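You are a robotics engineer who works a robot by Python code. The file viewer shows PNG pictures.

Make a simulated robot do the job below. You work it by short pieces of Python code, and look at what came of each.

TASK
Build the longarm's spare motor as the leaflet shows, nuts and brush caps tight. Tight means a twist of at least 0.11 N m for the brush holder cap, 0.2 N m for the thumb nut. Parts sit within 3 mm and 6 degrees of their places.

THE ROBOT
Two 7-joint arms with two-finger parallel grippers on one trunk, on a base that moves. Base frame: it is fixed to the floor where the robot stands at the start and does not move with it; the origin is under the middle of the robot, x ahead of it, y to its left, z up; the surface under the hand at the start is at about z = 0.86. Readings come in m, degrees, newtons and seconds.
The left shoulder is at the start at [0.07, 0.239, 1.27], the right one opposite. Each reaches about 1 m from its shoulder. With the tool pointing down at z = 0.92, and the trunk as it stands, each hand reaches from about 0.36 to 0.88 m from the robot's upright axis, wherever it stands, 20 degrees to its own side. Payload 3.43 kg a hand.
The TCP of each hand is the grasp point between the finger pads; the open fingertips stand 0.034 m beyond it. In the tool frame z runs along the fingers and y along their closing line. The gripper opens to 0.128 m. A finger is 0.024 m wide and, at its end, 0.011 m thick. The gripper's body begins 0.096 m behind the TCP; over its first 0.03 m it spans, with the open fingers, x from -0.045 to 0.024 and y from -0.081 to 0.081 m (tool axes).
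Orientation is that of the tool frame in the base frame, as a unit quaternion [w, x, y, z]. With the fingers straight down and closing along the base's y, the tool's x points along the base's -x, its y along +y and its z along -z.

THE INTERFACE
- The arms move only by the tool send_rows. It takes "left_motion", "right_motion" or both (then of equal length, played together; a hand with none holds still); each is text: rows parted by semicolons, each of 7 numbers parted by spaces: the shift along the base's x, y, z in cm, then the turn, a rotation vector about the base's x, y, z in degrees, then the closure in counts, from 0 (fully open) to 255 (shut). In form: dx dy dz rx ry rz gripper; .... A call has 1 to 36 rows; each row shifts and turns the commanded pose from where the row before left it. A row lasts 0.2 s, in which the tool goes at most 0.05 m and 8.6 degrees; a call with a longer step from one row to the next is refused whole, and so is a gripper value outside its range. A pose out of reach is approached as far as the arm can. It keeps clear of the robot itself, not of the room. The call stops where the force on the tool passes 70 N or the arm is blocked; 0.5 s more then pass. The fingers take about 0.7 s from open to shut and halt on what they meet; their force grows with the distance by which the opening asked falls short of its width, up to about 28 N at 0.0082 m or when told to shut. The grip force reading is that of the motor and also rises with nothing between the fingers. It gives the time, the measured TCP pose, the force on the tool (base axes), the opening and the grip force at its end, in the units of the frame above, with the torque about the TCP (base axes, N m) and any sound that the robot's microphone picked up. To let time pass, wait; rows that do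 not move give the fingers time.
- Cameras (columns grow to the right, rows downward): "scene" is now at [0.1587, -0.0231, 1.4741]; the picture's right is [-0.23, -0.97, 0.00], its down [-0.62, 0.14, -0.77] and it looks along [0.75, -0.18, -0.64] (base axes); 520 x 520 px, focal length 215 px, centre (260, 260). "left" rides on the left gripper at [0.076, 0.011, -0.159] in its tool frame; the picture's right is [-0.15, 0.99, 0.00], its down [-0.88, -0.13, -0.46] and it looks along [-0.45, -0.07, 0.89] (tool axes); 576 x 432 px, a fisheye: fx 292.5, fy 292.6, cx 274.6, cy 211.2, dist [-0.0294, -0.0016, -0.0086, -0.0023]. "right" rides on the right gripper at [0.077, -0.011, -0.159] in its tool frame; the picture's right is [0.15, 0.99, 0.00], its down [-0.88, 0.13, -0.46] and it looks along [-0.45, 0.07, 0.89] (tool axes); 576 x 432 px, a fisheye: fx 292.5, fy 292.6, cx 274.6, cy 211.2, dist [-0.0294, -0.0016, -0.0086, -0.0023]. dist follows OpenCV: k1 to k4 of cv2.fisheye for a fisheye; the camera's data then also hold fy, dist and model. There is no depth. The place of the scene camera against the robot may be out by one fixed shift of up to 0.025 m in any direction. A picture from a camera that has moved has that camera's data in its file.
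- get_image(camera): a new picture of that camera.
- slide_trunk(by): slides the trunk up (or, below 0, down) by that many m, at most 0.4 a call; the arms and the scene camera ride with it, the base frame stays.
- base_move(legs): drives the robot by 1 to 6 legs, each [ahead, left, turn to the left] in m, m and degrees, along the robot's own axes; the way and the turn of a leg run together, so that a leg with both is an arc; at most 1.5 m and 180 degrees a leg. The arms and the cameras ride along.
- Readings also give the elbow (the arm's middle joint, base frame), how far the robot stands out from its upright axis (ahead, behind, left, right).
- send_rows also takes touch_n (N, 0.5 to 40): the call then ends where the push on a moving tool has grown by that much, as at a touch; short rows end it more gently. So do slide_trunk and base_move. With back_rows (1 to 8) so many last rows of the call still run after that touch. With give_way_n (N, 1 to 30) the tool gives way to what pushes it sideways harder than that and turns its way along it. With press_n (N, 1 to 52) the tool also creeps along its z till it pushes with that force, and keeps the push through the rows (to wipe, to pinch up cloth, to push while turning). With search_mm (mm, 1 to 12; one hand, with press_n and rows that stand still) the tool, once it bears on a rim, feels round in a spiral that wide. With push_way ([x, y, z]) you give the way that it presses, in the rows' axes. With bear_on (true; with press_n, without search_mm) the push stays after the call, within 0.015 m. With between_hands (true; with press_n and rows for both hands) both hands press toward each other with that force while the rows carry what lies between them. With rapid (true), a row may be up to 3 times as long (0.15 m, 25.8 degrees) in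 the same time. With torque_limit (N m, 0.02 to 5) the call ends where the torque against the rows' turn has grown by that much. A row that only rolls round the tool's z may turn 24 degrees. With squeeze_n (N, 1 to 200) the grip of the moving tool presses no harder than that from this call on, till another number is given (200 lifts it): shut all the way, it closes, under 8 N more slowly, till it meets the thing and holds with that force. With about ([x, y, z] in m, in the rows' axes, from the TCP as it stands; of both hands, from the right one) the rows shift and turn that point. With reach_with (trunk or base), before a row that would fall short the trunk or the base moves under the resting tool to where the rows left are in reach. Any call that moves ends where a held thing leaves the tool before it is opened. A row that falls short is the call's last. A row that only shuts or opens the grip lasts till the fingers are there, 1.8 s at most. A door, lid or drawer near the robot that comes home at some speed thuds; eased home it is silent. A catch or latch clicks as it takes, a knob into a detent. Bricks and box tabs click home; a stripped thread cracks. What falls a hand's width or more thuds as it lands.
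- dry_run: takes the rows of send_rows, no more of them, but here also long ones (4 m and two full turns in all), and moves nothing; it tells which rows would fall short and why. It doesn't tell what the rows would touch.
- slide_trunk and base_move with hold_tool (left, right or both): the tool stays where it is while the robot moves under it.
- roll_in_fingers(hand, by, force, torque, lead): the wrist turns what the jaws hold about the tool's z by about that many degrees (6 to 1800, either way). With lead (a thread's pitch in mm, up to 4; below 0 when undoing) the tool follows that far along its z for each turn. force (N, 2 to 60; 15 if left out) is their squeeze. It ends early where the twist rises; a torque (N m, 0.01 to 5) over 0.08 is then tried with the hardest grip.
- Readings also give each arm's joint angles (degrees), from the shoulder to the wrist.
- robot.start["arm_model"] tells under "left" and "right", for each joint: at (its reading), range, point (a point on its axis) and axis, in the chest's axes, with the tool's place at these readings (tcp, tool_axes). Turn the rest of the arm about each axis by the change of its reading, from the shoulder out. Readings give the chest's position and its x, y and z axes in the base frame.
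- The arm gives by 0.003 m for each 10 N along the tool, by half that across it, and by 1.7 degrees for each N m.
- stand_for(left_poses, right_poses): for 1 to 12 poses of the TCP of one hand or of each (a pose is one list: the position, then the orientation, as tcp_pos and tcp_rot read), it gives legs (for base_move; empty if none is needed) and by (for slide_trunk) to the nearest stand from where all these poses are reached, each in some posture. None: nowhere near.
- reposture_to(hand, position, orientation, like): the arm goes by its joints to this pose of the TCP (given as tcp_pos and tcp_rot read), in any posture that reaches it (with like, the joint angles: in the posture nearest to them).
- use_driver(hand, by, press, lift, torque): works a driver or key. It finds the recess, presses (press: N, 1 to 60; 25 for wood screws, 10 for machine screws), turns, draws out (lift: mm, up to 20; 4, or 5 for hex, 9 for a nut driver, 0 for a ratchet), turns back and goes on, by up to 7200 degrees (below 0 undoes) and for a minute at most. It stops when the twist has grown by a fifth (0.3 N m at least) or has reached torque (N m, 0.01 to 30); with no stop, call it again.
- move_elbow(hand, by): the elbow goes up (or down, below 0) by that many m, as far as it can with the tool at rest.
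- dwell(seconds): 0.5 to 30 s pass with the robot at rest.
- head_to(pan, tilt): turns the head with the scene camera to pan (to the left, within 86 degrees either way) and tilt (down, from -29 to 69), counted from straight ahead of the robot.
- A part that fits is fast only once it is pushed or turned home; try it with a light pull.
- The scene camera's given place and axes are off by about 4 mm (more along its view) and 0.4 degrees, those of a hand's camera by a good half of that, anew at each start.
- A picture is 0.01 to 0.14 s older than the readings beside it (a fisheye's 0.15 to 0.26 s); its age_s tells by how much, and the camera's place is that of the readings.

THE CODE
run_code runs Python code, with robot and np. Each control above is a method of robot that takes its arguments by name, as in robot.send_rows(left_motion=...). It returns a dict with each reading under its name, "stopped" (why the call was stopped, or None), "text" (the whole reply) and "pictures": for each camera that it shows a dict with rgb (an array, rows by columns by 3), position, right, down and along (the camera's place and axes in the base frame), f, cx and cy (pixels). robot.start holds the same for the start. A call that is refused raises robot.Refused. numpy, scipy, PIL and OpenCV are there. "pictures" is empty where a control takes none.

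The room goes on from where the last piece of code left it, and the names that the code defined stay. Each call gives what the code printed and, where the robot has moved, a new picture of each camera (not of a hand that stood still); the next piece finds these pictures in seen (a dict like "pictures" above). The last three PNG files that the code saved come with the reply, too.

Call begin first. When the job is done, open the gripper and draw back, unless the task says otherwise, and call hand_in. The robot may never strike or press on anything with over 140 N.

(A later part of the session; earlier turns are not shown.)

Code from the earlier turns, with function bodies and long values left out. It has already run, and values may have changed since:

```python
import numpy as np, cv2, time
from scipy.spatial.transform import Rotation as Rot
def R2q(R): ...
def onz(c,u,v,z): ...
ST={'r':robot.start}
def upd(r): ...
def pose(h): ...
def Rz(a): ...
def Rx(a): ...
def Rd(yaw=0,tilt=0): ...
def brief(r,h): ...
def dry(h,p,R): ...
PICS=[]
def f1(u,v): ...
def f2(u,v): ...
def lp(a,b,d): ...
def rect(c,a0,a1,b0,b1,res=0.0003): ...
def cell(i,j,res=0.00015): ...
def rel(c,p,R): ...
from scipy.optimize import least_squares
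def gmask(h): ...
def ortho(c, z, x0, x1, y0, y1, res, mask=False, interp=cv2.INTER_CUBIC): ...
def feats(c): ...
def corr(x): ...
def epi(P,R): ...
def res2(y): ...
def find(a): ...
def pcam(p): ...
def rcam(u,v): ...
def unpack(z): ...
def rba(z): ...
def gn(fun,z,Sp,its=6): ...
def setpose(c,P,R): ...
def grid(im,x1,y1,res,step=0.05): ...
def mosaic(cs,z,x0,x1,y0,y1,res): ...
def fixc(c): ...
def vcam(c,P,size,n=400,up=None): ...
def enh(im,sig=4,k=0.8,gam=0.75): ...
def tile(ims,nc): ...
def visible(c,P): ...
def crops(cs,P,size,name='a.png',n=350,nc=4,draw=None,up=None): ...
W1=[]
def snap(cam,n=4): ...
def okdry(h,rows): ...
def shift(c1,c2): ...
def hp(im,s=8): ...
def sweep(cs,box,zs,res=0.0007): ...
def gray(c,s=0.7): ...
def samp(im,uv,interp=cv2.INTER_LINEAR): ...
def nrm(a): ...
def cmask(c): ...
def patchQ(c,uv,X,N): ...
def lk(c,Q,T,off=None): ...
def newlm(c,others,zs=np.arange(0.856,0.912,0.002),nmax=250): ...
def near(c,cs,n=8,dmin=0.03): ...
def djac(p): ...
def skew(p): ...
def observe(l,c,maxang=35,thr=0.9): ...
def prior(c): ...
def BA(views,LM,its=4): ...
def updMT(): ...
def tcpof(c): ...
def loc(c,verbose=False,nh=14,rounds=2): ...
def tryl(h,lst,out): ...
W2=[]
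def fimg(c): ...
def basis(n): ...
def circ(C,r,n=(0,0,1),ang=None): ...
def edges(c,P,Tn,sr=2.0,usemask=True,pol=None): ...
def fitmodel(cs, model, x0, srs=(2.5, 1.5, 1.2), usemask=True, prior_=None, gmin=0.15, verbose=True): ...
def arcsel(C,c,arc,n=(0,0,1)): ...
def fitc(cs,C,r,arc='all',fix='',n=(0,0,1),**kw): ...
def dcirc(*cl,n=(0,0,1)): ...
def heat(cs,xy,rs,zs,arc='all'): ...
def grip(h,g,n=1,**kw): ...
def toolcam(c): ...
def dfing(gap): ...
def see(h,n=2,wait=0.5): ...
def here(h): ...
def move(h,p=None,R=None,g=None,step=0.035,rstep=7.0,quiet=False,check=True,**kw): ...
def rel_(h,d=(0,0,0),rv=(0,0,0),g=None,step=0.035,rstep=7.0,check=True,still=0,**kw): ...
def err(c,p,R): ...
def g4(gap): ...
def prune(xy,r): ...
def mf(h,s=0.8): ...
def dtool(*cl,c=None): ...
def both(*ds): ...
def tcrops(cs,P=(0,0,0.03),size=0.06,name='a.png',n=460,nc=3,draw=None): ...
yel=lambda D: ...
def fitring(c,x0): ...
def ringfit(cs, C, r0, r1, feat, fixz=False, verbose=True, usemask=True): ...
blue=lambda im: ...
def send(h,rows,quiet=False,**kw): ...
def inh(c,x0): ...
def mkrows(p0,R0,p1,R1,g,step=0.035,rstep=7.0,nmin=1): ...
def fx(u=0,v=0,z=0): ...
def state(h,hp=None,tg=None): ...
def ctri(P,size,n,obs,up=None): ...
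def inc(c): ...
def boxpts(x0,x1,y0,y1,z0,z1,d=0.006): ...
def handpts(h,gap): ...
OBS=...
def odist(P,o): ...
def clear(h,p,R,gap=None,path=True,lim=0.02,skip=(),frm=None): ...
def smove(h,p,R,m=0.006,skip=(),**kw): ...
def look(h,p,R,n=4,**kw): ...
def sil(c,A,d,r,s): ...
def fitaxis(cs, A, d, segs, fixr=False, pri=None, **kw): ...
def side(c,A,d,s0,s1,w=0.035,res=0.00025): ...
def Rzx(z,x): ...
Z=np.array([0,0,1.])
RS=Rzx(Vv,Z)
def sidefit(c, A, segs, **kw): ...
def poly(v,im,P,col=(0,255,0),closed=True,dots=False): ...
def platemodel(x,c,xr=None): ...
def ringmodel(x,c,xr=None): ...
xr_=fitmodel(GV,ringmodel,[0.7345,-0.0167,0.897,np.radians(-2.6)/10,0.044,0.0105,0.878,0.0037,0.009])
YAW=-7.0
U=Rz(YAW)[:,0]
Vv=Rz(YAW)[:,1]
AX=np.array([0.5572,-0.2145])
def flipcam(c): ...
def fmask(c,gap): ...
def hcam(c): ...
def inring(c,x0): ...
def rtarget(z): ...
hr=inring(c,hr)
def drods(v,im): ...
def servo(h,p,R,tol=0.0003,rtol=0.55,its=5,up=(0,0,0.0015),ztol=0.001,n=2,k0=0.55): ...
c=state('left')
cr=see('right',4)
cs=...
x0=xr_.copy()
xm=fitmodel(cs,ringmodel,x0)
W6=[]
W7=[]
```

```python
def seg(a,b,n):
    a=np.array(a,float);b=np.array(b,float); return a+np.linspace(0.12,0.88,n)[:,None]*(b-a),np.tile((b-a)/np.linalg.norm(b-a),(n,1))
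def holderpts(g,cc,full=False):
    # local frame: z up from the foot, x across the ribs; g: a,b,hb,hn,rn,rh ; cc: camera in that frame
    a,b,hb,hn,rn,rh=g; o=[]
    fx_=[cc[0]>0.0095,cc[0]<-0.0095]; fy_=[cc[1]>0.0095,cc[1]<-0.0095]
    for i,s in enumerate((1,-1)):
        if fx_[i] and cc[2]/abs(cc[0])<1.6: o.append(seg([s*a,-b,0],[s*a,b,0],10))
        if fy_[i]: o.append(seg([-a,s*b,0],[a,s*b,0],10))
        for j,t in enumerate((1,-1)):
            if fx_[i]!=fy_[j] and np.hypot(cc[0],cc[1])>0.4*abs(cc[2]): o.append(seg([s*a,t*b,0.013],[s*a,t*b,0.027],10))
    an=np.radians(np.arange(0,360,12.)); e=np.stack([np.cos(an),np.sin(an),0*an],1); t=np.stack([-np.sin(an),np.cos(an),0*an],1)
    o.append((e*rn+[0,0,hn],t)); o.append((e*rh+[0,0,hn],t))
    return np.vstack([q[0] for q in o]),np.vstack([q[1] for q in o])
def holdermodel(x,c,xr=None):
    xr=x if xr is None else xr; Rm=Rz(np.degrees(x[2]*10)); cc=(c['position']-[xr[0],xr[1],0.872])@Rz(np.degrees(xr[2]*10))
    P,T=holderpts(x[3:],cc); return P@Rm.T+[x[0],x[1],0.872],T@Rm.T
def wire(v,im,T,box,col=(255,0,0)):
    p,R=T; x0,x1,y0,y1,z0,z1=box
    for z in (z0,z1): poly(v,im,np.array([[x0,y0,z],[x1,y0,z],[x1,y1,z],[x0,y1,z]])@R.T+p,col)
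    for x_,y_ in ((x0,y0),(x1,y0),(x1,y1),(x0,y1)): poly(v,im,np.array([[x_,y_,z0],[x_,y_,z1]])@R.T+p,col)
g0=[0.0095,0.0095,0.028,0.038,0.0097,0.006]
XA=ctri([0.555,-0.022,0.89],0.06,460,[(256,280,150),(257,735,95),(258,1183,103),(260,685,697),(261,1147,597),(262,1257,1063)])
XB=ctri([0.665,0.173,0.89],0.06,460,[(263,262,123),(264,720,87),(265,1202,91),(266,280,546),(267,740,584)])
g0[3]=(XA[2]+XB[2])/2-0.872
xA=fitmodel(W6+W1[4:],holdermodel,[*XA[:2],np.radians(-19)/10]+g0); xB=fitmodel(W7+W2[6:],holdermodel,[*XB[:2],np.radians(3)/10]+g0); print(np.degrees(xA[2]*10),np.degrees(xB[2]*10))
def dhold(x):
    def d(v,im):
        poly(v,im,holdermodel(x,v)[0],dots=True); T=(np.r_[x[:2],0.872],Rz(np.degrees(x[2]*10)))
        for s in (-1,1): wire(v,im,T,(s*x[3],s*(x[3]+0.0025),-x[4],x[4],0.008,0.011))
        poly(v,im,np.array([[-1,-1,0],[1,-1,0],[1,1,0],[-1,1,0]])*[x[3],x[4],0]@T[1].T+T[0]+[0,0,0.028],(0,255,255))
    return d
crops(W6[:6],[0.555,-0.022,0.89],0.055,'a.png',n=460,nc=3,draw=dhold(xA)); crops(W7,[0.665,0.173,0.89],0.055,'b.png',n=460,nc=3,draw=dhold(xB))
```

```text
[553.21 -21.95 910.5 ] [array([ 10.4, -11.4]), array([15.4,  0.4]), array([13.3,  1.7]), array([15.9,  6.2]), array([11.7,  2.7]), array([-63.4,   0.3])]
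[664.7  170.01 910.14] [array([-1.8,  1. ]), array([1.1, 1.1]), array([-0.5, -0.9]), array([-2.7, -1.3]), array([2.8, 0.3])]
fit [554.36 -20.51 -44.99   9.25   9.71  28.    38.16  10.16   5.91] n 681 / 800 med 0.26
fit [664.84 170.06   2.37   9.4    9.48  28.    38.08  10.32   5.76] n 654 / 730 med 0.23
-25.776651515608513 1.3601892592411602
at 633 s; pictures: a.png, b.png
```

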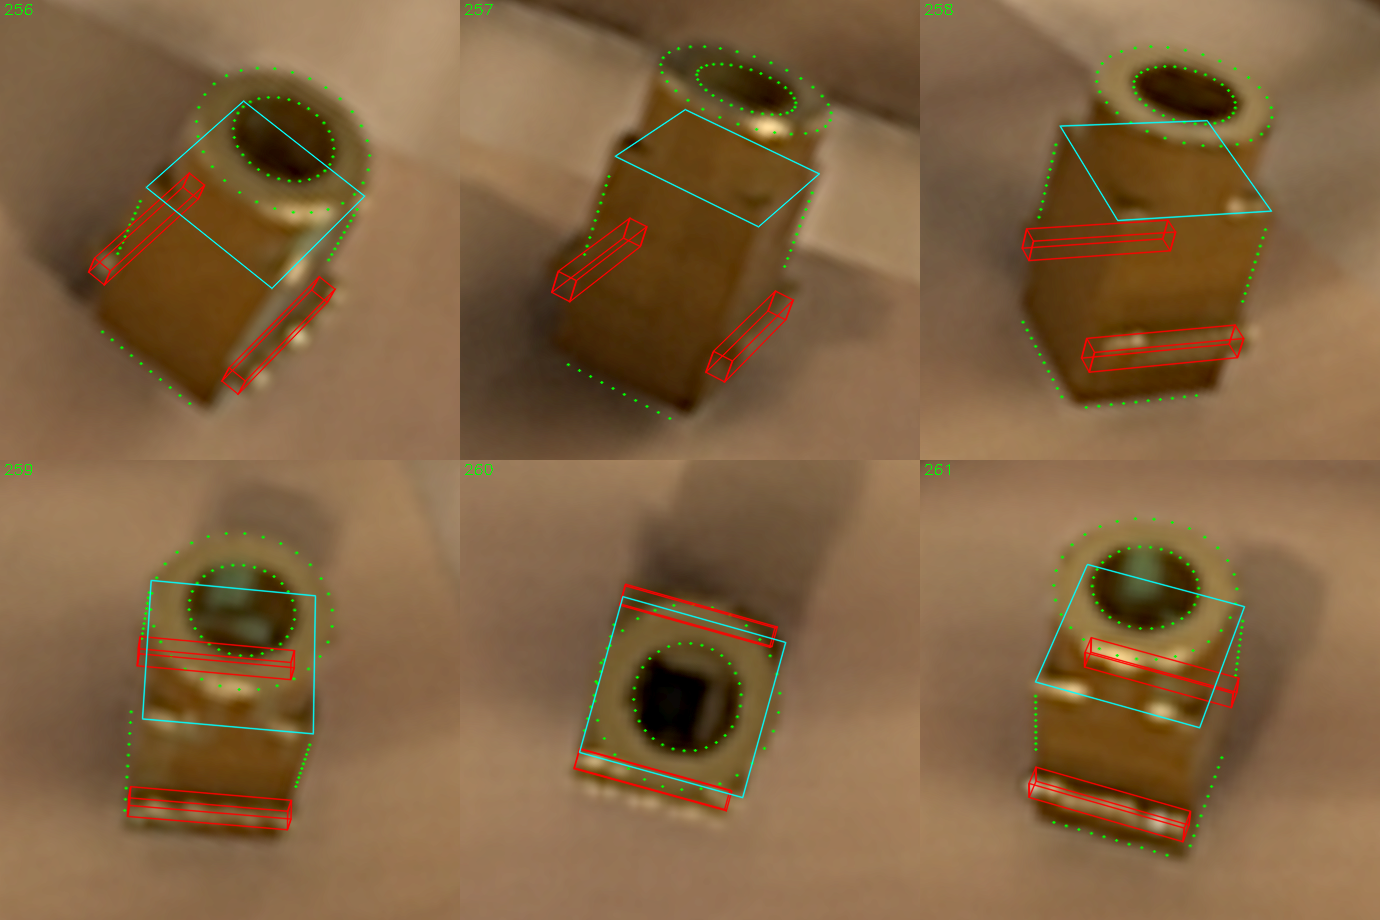

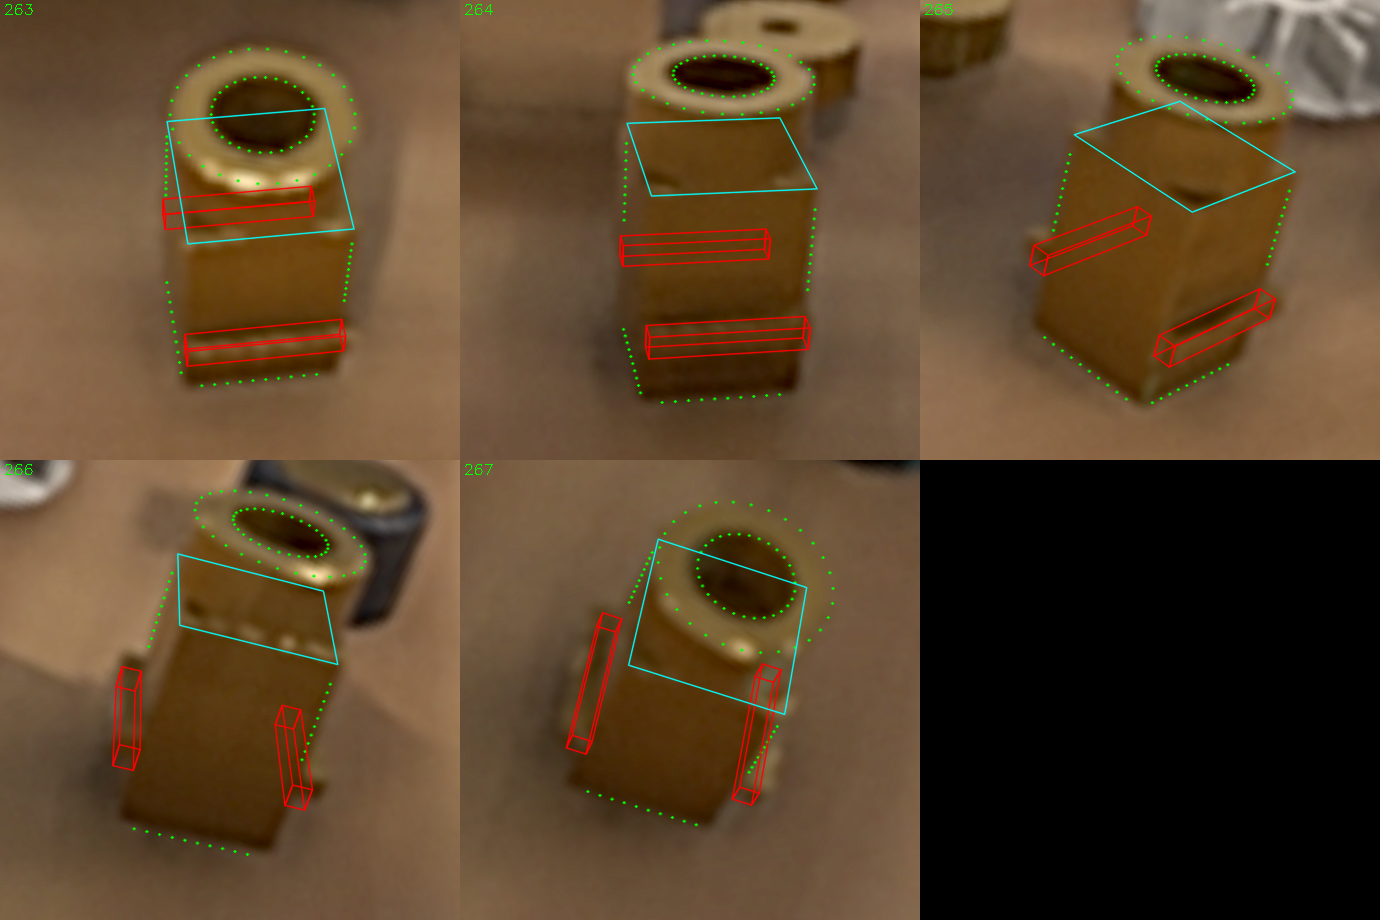

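```python
AM=robot.start['arm_model']
def fk(h,q,chest=None):
    m=AM[h]; R=np.eye(3); t=np.zeros(3); pts=[]; axs=[]
    for i in range(7):
        p=np.array(m['point'][i]); a=np.array(m['axis'][i]); a=a/np.linalg.norm(a); pts.append(R@p+t); axs.append(R@a)
        Ri=Rot.from_rotvec(a*np.radians(q[i]-m['at'][i])).as_matrix(); t=R@(p-Ri@p)+t; R=R@Ri
    cp=np.array(ST['r']['chest position']) if chest is None else chest[0]; cR=np.array(ST['r']['chest axes']).T if chest is None else chest[1]
    return cp+cR@(R@m['tcp']+t),cR@R@np.array(m['tool_axes']).T,cp+np.array(pts)@cR.T
def ik(h,p,R,n=25,chest=None,seed=0,top=4):
    lo,hi=np.array(AM[h]['range']).T; rng=np.random.default_rng(seed); out=[]
    def f(q):
        P,Rr,_=fk(h,q,chest); mg=np.minimum(q-lo,hi-q)
        return np.r_[(P-p)*1000,Rot.from_matrix(Rr@R.T).as_rotvec()*300,0.3*np.exp(-mg/25)]
    for i in range(n):
        s=least_squares(f,lo+(hi-lo)*rng.uniform(0.1,0.9,7),bounds=(lo,hi),max_nfev=60)
        if np.linalg.norm(s.fun[:6])<1.5 and not any(np.abs(s.x-o[1]).max()<25 for o in out): out.append((np.minimum(s.x-lo,hi-s.x).min(),s.x))
    out.sort(key=lambda o:-o[0])
    for mg,q in out[:top]: print('   margin %.0f'%mg,np.round(q),'elbow',np.round(fk(h,q,chest)[2][3],2))
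    return [o[1] for o in out]
for h in ('left','right'):
    q=ST['r'][h+'_joint angles']; P,R,_=fk(h,q); print(q,P,pose(h)[0],Rot.from_matrix(R@pose(h)[1].T).as_rotvec(degrees=True))
LS=Rzx(-Vv,Z)
print('left level, camera up'); ik('left',fx(0,0.077,1.016),LS)
print('left pick B -88.6'); ik('left',np.array([0.665,0.170,0.934]),Rd(1.36-90))
print('left pick B 91.4'); ik('left',np.array([0.665,0.170,0.934]),Rd(1.36+90))
print('right pick A'); ik('right',np.array([0.554,-0.02,0.934]),Rd(64.2))
print('right level'); ik('right',fx(0,-0.077,1.016),RS)
```

```text
[110.3, 29.2, -141.8, 85.1, -31.9, 43.4, 99.9] [0.6629 0.1796 0.9722] [0.6669 0.1796 0.9703] [ 0.0621 -0.2953 -0.1007]
[66.2, 72.1, -96.0, 86.2, 5.4, 69.8, -121.2] [ 0.5369 -0.3552  1.0317] [ 0.5399 -0.3522  1.03  ] [ 0.038  -0.2949 -0.0506]
left level, camera up
   margin 47 [  59.   24.  -82.   88.  -20.   34. -100.] elbow [0.42 0.38 1.06]
   margin 38 [ 39.  15. -48.  88. -63.  52. -72.] elbow [0.35 0.32 0.96]
   margin 35 [  77.   22. -110.   88.   29.   36. -137.] elbow [0.47 0.37 1.17]
   margin 22 [  81.   20. -117.   88. -142.  -39.   36.] elbow [0.47 0.36 1.19]
left pick B -88.6
   margin 25 [ 75.  30. -81.  86.  77. -90. -34.] elbow [0.44 0.43 1.17]
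   margin 21 [ 101.   25. -126.   86.  -76.   60.  146.] elbow [0.47 0.39 1.33]
   margin 18 [  69.   29.  -71.   86. -109.   97.  144.] elbow [0.44 0.42 1.14]
left pick B 91.4
   margin 36 [ 86.  30. -99.  86. -93.  79. -32.] elbow [0.45 0.43 1.24]
   margin 26 [ 76.  31. -83.  86.  78. -89. 146.] elbow [0.45 0.43 1.18]
   margin 23 [ 101.   25. -124.   86.  103.  -61.  146.] elbow [0.47 0.4  1.32]
   margin 11 [ 107.   21. -136.   86.  -67.   53.  -37.] elbow [0.47 0.37 1.36]
right pick A
   margin 22 [ 75.  19. -85. 101.  76. -93.  17.] elbow [ 0.47 -0.35  1.16]
   margin 9 [  73.   18.  -83.  101. -105.   95. -163.] elbow [ 0.47 -0.35  1.15]
right level
   margin 53 [  51.   67.  -77.   91.   -2.   61. -116.] elbow [ 0.23 -0.63  1.15]
   margin 52 [  32.   63.  -47.   91.  -17.   63. -103.] elbow [ 0.2  -0.61  1.1 ]
   margin 43 [  71.   67. -104.   91.   10.   62. -127.] elbow [ 0.25 -0.63  1.2 ]
   margin 31 [ 15.  37.   2.  91. -55.  84. -73.] elbow [ 0.19 -0.5   0.95]
at 633 s; pictures: none, as the robot has not moved
```

```python
def repost(h,p,R,like):
    r=upd(robot.reposture_to(hand=h,position=[float(a) for a in p],orientation=[float(a) for a in R2q(R)],like=[float(a) for a in like])); print(brief(r,h),r[h+'_joint angles'])
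    for l in r['text'].split('\n'):
        if 'heard' in l: print('   !',l)
    if r['stopped']: raise RuntimeError(r['stopped'])
    return r
yB=np.degrees(xB[2]*10)+90
rel_('left',[-0.03,0.03,0.17])
q=ik('left',np.array([0.64,0.2,1.13]),Rd(yB),top=6); q=min(q,key=lambda a:np.abs(a-[90,30,-95,86,-90,85,-32]).sum())
repost('left',[0.64,0.2,1.13],Rd(yB),q)
smove('left',[*xB[:2],0.97],Rd(yB),g=g4(0.036))
c=servo('left',[*xB[:2],0.965],Rd(yB),tol=0.0006,its=2)
crops([c],[*xB[:2],0.90],0.09,n=700,draw=dhold(xB),up=np.array([0,0.3,1]))
print(ST['r']['left_joint angles'])
```

```text
left t=634.6 p=[0.636  0.2116 1.1384] F=[ 1.1 -0.1  0.1] T=[-0.05 -0.03  0.03] gap=0.1279 gf=0.0 stop=None
   margin 28 [ 108.   35. -103.   93.  -75.   87.  -33.] elbow [0.42 0.46 1.38]
   margin 26 [ 111.   35. -108.   93.  107.  -84.  146.] elbow [0.42 0.46 1.39]
   margin 10 [ 90.  35. -75.  93. -89. 105. -31.] elbow [0.44 0.46 1.28]
   margin 9 [ 128.   25. -138.   93.  -53.   64.  -45.] elbow [0.4 0.4 1.5]
   margin 0 [-65. 147.  65.  93. 111. -79. 144.] elbow [0.42 0.45 1.42]
   margin 0 [-65. 147.  65.  93. -69.  79. -36.] elbow [0.42 0.45 1.42]
left t=638.8 p=[0.6401 0.2007 1.1293] F=[ 0.3  0.  -0.2] T=[-0.01  0.04  0.01] gap=0.1279 gf=0.0 stop=None [90.5, 35.4, -75.1, 93.8, -88.9, 105.0, -30.1]
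left t=641.4 p=[0.6642 0.1706 0.9713] F=[0.  1.2 0. ] T=[0.   0.02 0.  ] gap=0.0370 gf=0.0 stop=None
  servo 268 192 [ 0.36  0.27 -5.82] [-0.13 -0.32  0.09]
  servo 269 179 [-0.06  0.64  0.36] [-0.1  -0.32  0.03]
  servo 270 175 [ 0.32  0.25 -0.33] [-0.1  -0.3   0.02]
[79.3, 31.1, -83.5, 88.0, -99.1, 90.7, -32.4]
at 644 s; pictures: scene, left, a.png
```

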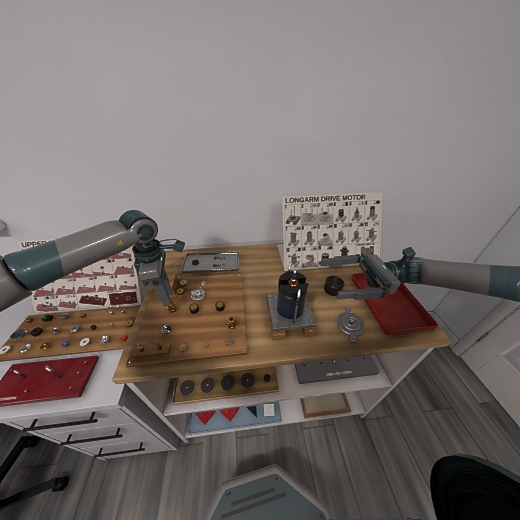

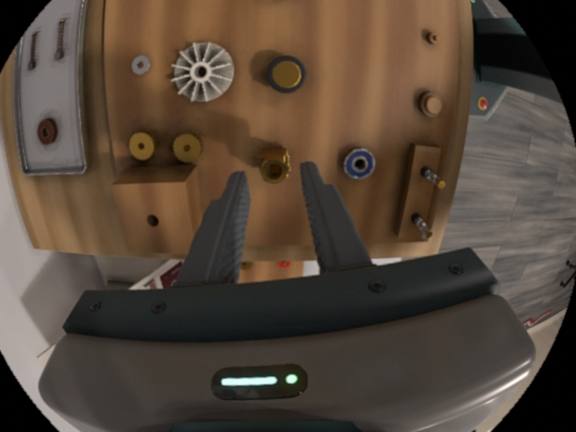

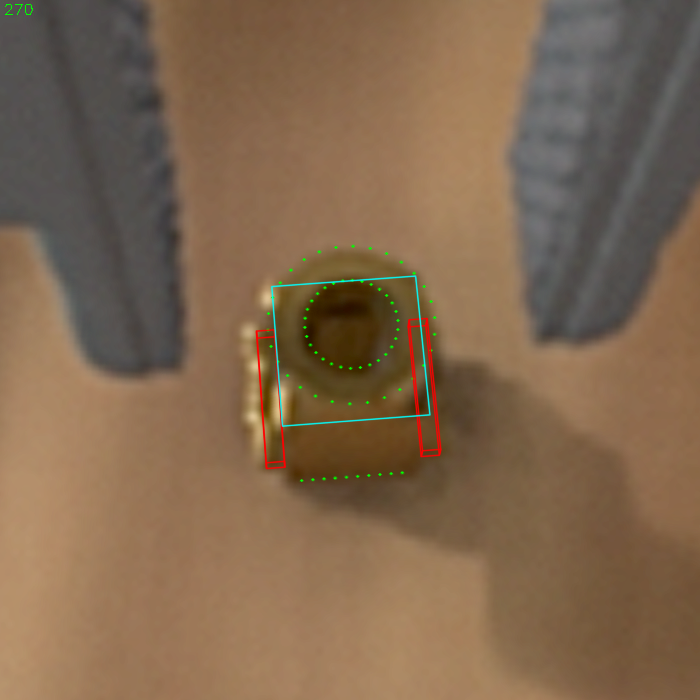

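```python
move('left',[*xB[:2],0.938],Rd(yB),step=0.007,touch_n=4)
c=servo('left',[*xB[:2],0.9337],Rd(yB),tol=0.0005,ztol=0.0005,its=3)
r=grip('left',255,3,squeeze_n=20)
c0_=state('left'); zgB=(2*tcpof(c0_)[0][2]+pose('left')[0][2])/3; print(zgB)
rel_('left',[0,0,0.008],step=0.003); c=state('left')
send('left',[[0,0,1.5,0,0,0,255],[0,0,-1.5,0,0,0,255]]*2); c2_=state('left')
tcrops([c0_,c,c2_],P=[0,0,0.04],size=0.06,n=460)
```

```text
left t=646.0 p=[0.6654 0.1699 0.9384] F=[0.  0.4 0.2] T=[ 0.02  0.01 -0.02] gap=0.0370 gf=0.0 stop=None
  servo 271 143 [ 0.02  0.06 -4.4 ] [-0.03  0.12  0.06]
  servo 272 146 [-0.49  0.37 -0.19] [-0.06  0.04  0.06]
  servo 273 142 [ 0.26 -0.05 -0.21] [-0.1   0.08  0.06]
left t=650.3 p=[0.6659 0.1691 0.9341] F=[ 0.3  0.3 -0.3] T=[-0.03 -0.02  0.02] gap=0.0200 gf=18.8 stop=None
state 274 p=[665.07 170.57 934.32] rd=[665.5 171.3 934.6] F=[-0.1  0.   0.1] T=[0.0, 0.0, -0.01] gap=0.0200
0.9344135534464871
left t=652.6 p=[0.665  0.1696 0.9431] F=[ 1.5 -0.2 -0.2] T=[0.01 0.   0.  ] gap=0.0200 gf=15.2 stop=None
state 275 p=[664.79 170.16 941.71] rd=[665.1 169.4 941.5] F=[-0.1  0.3  0.3] T=[-0.04, -0.06, 0.01] gap=0.0197
left t=654.7 p=[0.6653 0.1705 0.9496] F=[ 0.1 -0.5  0.6] T=[ 0.01 -0.01  0.03] gap=0.0001 gf=0.1 stop=stopped in row 4 (left hand): the held thing left the tool; the commanded pose is now the measured one
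Traceback (most recent call last):
  File "code74", line 7, in <module>
    send('left',[[0,0,1.5,0,0,0,255],[0,0,-1.5,0,0,0,255]]*2); c2_=state('left')
    ~~~~^^^^^^^^^^^^^^^^^^^^^^^^^^^^^^^^^^^^^^^^^^^^^^^^^^^^^
  File "code38", line 11, in send
    if bad or (r['stopped'] and not ('as much as was asked' in r['stopped'] or 'torque_limit' in kw or 'search_mm' in kw)): raise RuntimeError('unexpected stop')
                                                                                                                            ^^^^^^^^^^^^^^^^^^^^^^^^^^^^^^^^^^^^^
RuntimeError: unexpected stop
at 655 s; pictures: scene, left
```

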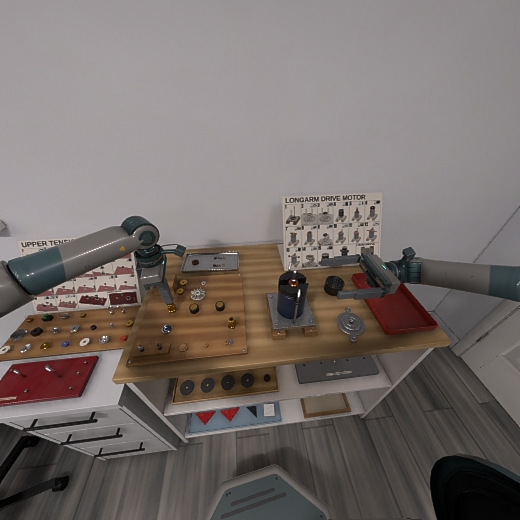

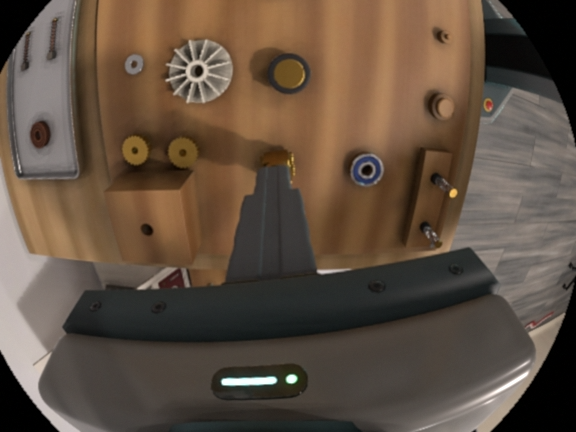

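```python
rel_('left',[0,0,0.015],g=255)
grip('left',g4(0.04),2)
c3=see('left',3)
tcrops([PICS[273],PICS[274],PICS[275],c3],P=[0,0,0.04],size=0.06,n=600,nc=2,draw=dfing(0.02))
```

```text
left t=655.5 p=[0.6645 0.1697 0.9636] F=[0.2 0.3 0.2] T=[ 0.04  0.   -0.03] gap=0.0001 gf=0.1 stop=None
left t=656.6 p=[0.6644 0.1698 0.964 ] F=[ 0.2 -0.5  0.6] T=[ 0.01 -0.01  0.01] gap=0.0399 gf=0.0 stop=None
at 657 s; pictures: scene, left, a.png
```

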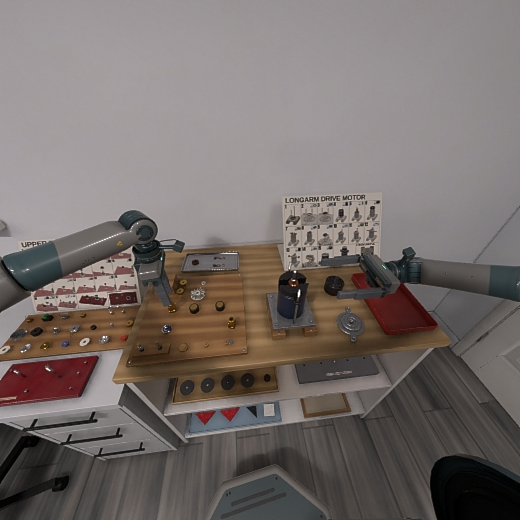

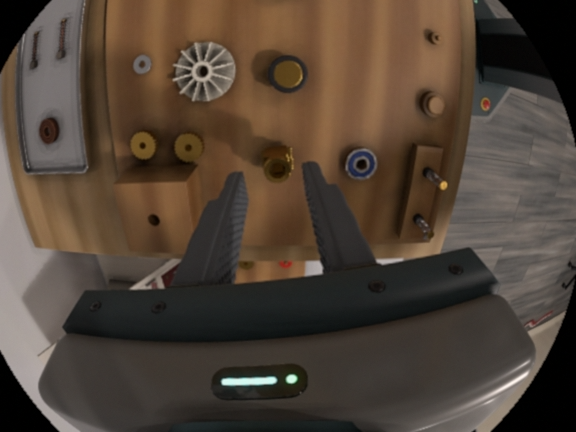

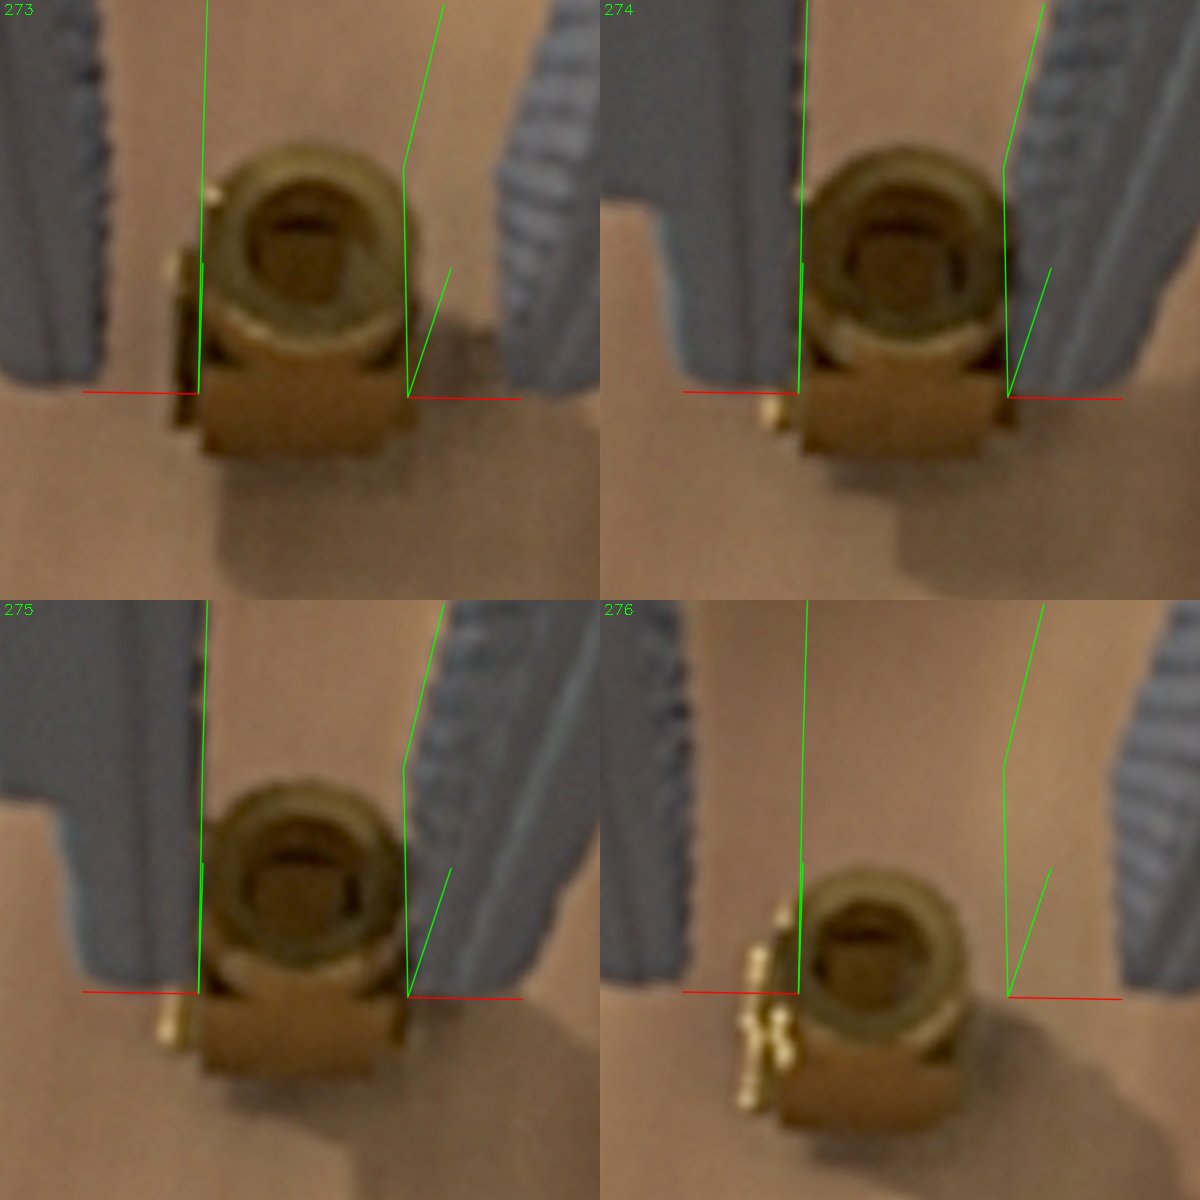

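```python
def refit_holder(cs,x,free=(0.02,0.02,0.02)):
    x=fitmodel(cs,holdermodel,x,prior_=list(free)+[1e-6]*6,srs=(4,2.5,1.5,1.2)); print('   yaw',np.degrees(x[2]*10)); return x
cs=[c3,look('left',[*xB[:2],0.975],Rd(yB,25))]
move('left',[*xB[:2],0.96],Rd(yB))
x0=xB.copy(); x0[:2]=onz(c3,277.5,169.5,0.910)[:2]
xB=refit_holder(cs,x0); crops(cs,[*xB[:2],0.895],0.06,'b.png',n=500,draw=dhold(xB),up=np.array([0,0.3,1]))
yB=np.degrees(xB[2]*10)+90
def nose(c,zg,x0=(0,0)): return fitc([toolcam(c)],[x0[0],x0[1],zg-0.910],0.0058,fix='zr',usemask=False,srs=(4,2.5,1.5,1.2))
move('left',[*xB[:2],0.938],Rd(yB),step=0.007,touch_n=4)
c=servo('left',[*xB[:2],0.9337],Rd(yB),tol=0.0005,ztol=0.0005,its=3)
r=grip('left',255,3,squeeze_n=10)
cs=[state('left')]; zg=tcpof(cs[0])[0][2]; n0=nose(cs[0],zg)
upd(robot.dwell(seconds=2)); cs.append(state('left')); nose(cs[-1],zg,n0)
rel_('left',[0,0,0.004],step=0.002); cs.append(state('left')); nose(cs[-1],zg,n0)
tcrops(cs,P=[0,0,0.04],size=0.06,n=460,draw=dfing(0.02))
```

```text
left t=661.1 p=[0.6634 0.1699 0.9614] F=[-0.2  0.2 -0.7] T=[-0.02  0.01  0.  ] gap=0.0399 gf=0.0 stop=None
fit [663.17 169.08   1.01   9.4    9.48  28.    38.08  10.32   5.76] n 138 / 160 med 0.34
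   yaw 0.5810546865333054
left t=663.0 p=[0.6649 0.17   0.9371] F=[ 0.   0.5 -0.2] T=[ 0.    0.02 -0.04] gap=0.0399 gf=0.1 stop=None
  servo 278 138 [-1.57 -0.13 -2.73] [ 0.09 -0.25  0.09]
  servo 279 134 [-0.16  0.02 -0.79] [ 0.01 -0.24  0.07]
  servo 280 131 [-0.19 -0.02 -0.88] [ 0.01 -0.24  0.07]
  servo 281 127 [-0.54 -0.34 -0.03] [ 0.1  -0.32  0.04]
left t=669.0 p=[0.6618 0.1685 0.9335] F=[-0.4 -0.9  0.2] T=[0.02 0.05 0.  ] gap=0.0204 gf=8.2 stop=None
state 282 p=[662.85 169.44 933.48] rd=[662.  168.6 933.5] F=[-0.2 -0.2  0.2] T=[0.0, -0.01, 0.01] gap=0.0204
fit [-0.81 -0.02 23.48  5.8 ] n 56 / 72 med 0.18
state 283 p=[662.87 169.41 933.48] rd=[662.  168.6 933.5] F=[0.2 0.3 0.2] T=[0.02, 0.0, -0.01] gap=0.0204
fit [-0.78 -0.01 23.48  5.8 ] n 56 / 72 med 0.19
left t=673.7 p=[0.6633 0.1689 0.9374] F=[-0.1  0.2 -0.6] T=[-0.01  0.02  0.01] gap=0.0204 gf=8.4 stop=None
state 284 p=[662.95 169.07 937.08] rd=[663.7 169.1 937.2] F=[ 0.3  0.2 -0.9] T=[0.02, 0.0, -0.02] gap=0.0204
fit [-0.87  0.28 23.48  5.8 ] n 49 / 72 med 0.19
at 674 s; pictures: scene, left, b.png, a.png
```

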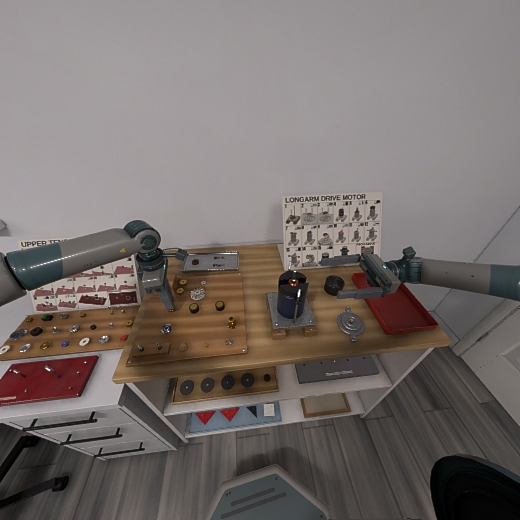

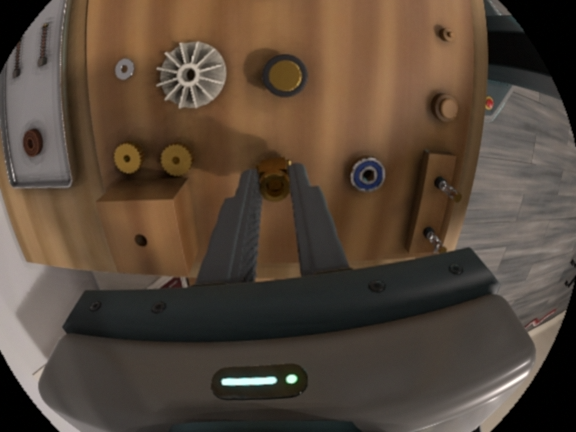

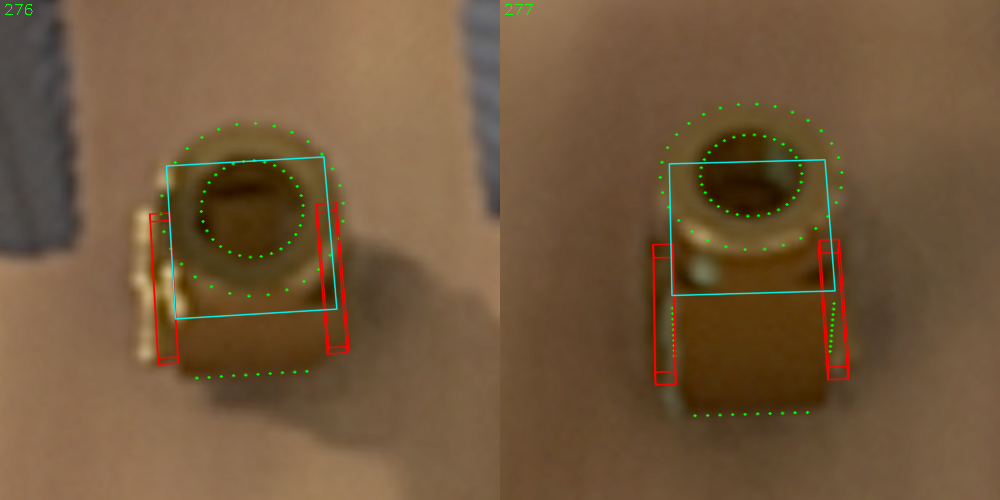

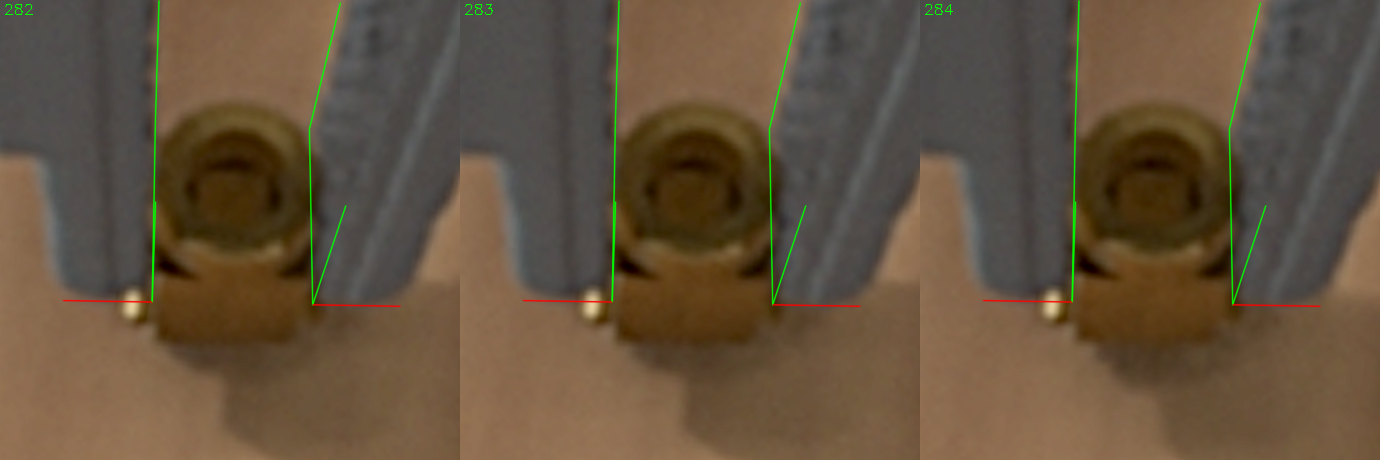

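```python
n0=nose(cs[-1],zg,n0); cs=[cs[-1]]
send('left',[[0,0,1.0,0,0,0,255],[0,0,-1.0,0,0,0,255]]*3); cs.append(snap('left',2)); nose(cs[-1],zg,n0)
send('left',[[1.0,0,0,0,0,0,255],[-1.0,0,0,0,0,0,255],[0,1,0,0,0,0,255],[0,-1,0,0,0,0,255]]*2); cs.append(snap('left',2)); nose(cs[-1],zg,n0)
upd(robot.dwell(seconds=6)); cs.append(snap('left',2)); nose(cs[-1],zg,n0)
tcrops(cs,P=[0,0,0.04],size=0.06,n=345,nc=4,draw=dfing(0.02))
for R_ in (Rz(-8)@Rx(-30)@Rd(90),): print(clear('left',[0.64,0.17,0.97],R_))
```

```text
fit [-0.87  0.28 23.48  5.8 ] n 49 / 72 med 0.19
left t=676.2 p=[0.663  0.1695 0.9374] F=[ 0.  -0.3 -0.1] T=[0.   0.02 0.01] gap=0.0204 gf=8.1 stop=None
fit [-0.81  0.09 23.48  5.8 ] n 46 / 72 med 0.14
left t=678.2 p=[0.6624 0.1702 0.9372] F=[ 0.4 -0.2 -1.3] T=[ 0.01 -0.02 -0.04] gap=0.0204 gf=8.0 stop=None
fit [-0.81  0.21 23.48  5.8 ] n 51 / 72 med 0.19
fit [-0.88  0.08 23.48  5.8 ] n 53 / 72 med 0.18
{'finger/hB': -0.0092}
at 684 s; pictures: scene, a.png
```

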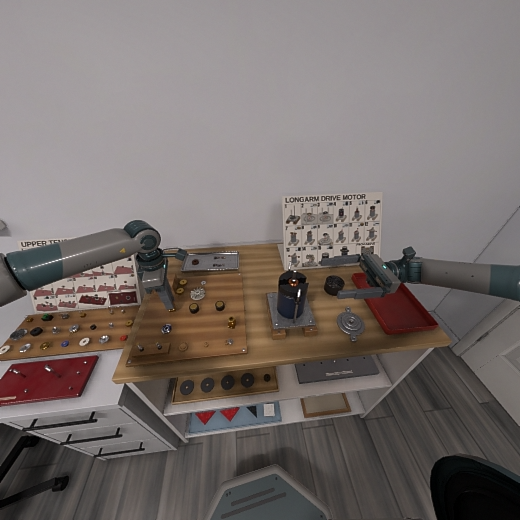

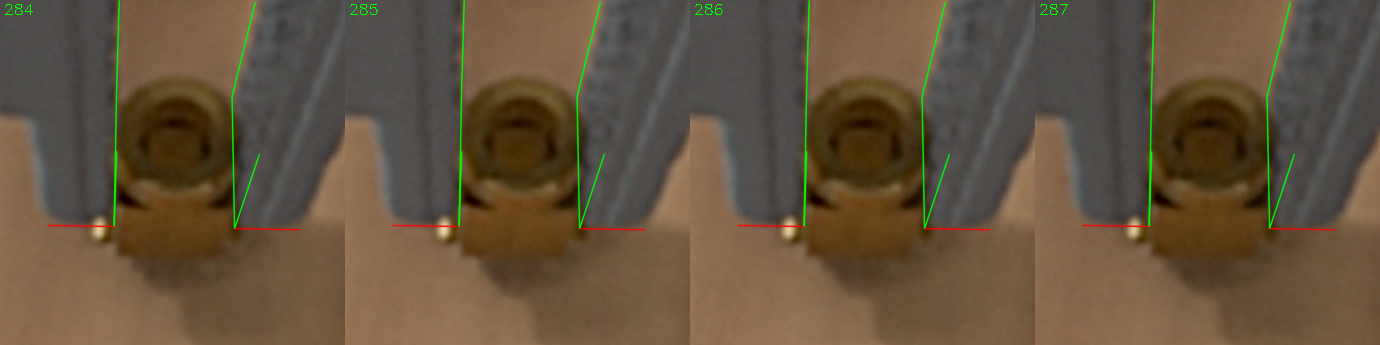

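```python
del OBS['hB']; prune(xB[:2],0.025)
def slerp(R0,R1,s): return Rot.from_rotvec(Rot.from_matrix(R1@R0.T).as_rotvec()*s).as_matrix()@R0
R0=Rd(yB); cs=[cs[-1]]
rel_('left',[0,0,0.03],step=0.008)
for s,p in ((0.35,[0.64,0.17,0.975]),(0.7,[0.61,0.15,0.99]),(1,[0.60,0.12,1.02])):
    smove('left',p,slerp(R0,LS,s),step=0.01,rstep=4); cs.append(snap('left',2)); x=nose(cs[-1],zg,n0); print(ST['r']['left_joint angles'],ST['r']['left_elbow'])
    if np.linalg.norm(x[:2]-n0[:2])>0.001: break
tcrops(cs,P=[0,0,0.04],size=0.06,n=345,nc=4,draw=dfing(0.02))
```

```text
left t=685.6 p=[0.662  0.1688 0.9671] F=[ 0.   1.  -0.8] T=[ 0.02  0.02 -0.01] gap=0.0204 gf=8.7 stop=None
left t=688.1 p=[0.64   0.1715 0.9747] F=[0.3 0.4 0.2] T=[ 0.07 -0.02  0.04] gap=0.0204 gf=8.3 stop=None
fit [-0.8   0.42 23.48  5.8 ] n 50 / 72 med 0.17
[73.2, 44.2, -77.9, 91.4, -77.5, 69.8, -49.8] [0.385, 0.5137, 1.1833]
left t=690.4 p=[0.6113 0.15   0.9889] F=[ 0.  -1.   0.2] T=[ 0.05 -0.02 -0.02] gap=0.0204 gf=8.0 stop=None
fit [-0.83  0.4  23.48  5.8 ] n 61 / 72 med 0.21
[57.1, 47.5, -64.7, 88.9, -52.0, 62.2, -73.8] [0.3376, 0.533, 1.1155]
left t=692.6 p=[0.5997 0.1205 1.0225] F=[-1.   0.2 -0.9] T=[ 0.05 -0.01  0.04] gap=0.0204 gf=8.1 stop=None
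fit [-1.22  0.16 23.48  5.8 ] n 56 / 72 med 0.15
[44.3, 41.3, -52.0, 83.3, -32.7, 66.2, -90.6] [0.3207, 0.5039, 1.0464]
at 693 s; pictures: scene, right, left, a.png
```

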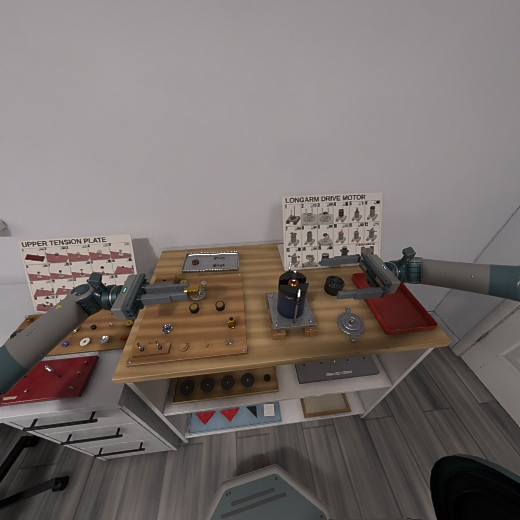

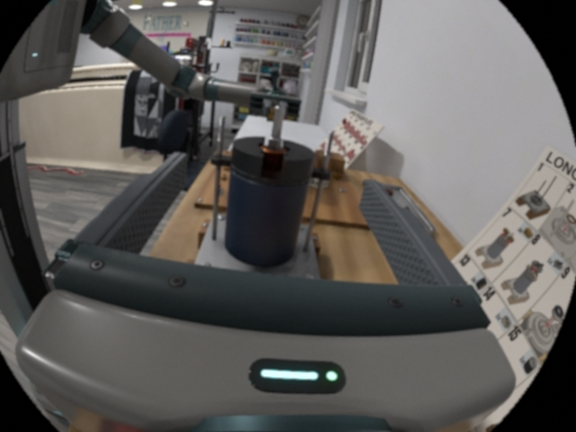

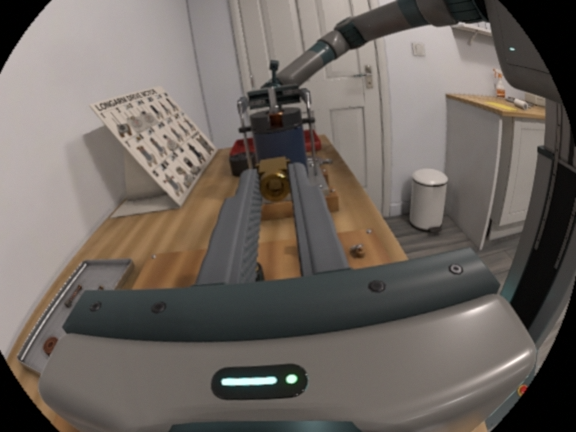

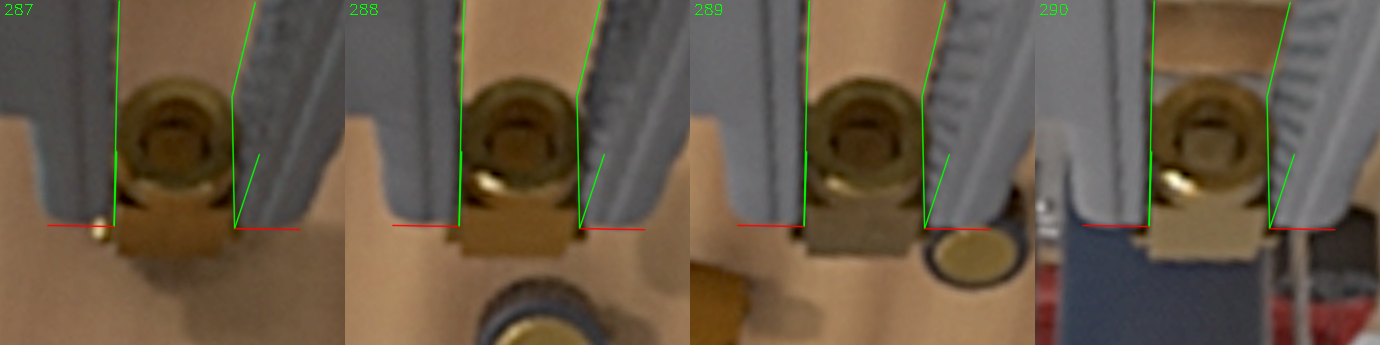

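```python
smove('right',fx(0,-0.14,1.09),slerp(RS,Rd(YAW-90),0.5))
smove('right',fx(0,-0.055,1.09),Rd(YAW-90)); print(ST['r']['right_joint angles'])
smove('left',fx(0,0.15,1.045),LS,step=0.012)
cl=see('left'); print(cl['nloc'])
smove('left',fx(0,0.085,1.043),LS,step=0.008,m=0.003,touch_n=3)
cl=see('left',3); cr=see('right',4); print(cl['nloc'],cr['nloc'],tcpof(cl)[0],pose('left')[0],ST['r']['left_joint angles'])
crops([cr],fx(0,0.02,1.04),0.13,'a.png',n=900,up=U,draw=lambda v,im:poly(v,im,ringmodel(xm,v)[0],dots=True))
crops([cl],fx(0,0.03,1.03),0.13,'b.png',n=900,up=Z,draw=lambda v,im:poly(v,im,ringmodel(xm,v)[0],dots=True))
```

```text
right t=694.9 p=[ 0.5409 -0.3541  1.0892] F=[-0.2  0.5 -1. ] T=[0.   0.   0.03] gap=0.1279 gf=0.0 stop=None
right t=698.0 p=[ 0.5527 -0.269   1.0902] F=[-0.4  0.1  0.5] T=[-0.01 -0.02  0.02] gap=0.1279 gf=0.0 stop=None
[113.1, 49.0, -112.3, 113.2, -78.0, 80.3, -22.8]
left t=702.0 p=[ 0.5769 -0.067   1.0457] F=[ 0.2  0.5 -0.7] T=[ 0.02 -0.01 -0.05] gap=0.0204 gf=8.2 stop=None
few landmarks 1
1
left t=705.7 p=[ 0.5667 -0.1297  1.0427] F=[ 0.1  0.5 -1.9] T=[ 0.04 -0.02  0.03] gap=0.0204 gf=8.6 stop=None
few landmarks 2
2 327 [ 0.5664 -0.13    1.043 ] [ 0.5667 -0.1296  1.0428] [50.6, 22.8, -65.1, 91.5, -44.5, 39.2, -79.3]
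at 707 s; pictures: scene, right, left, a.png, b.png
```

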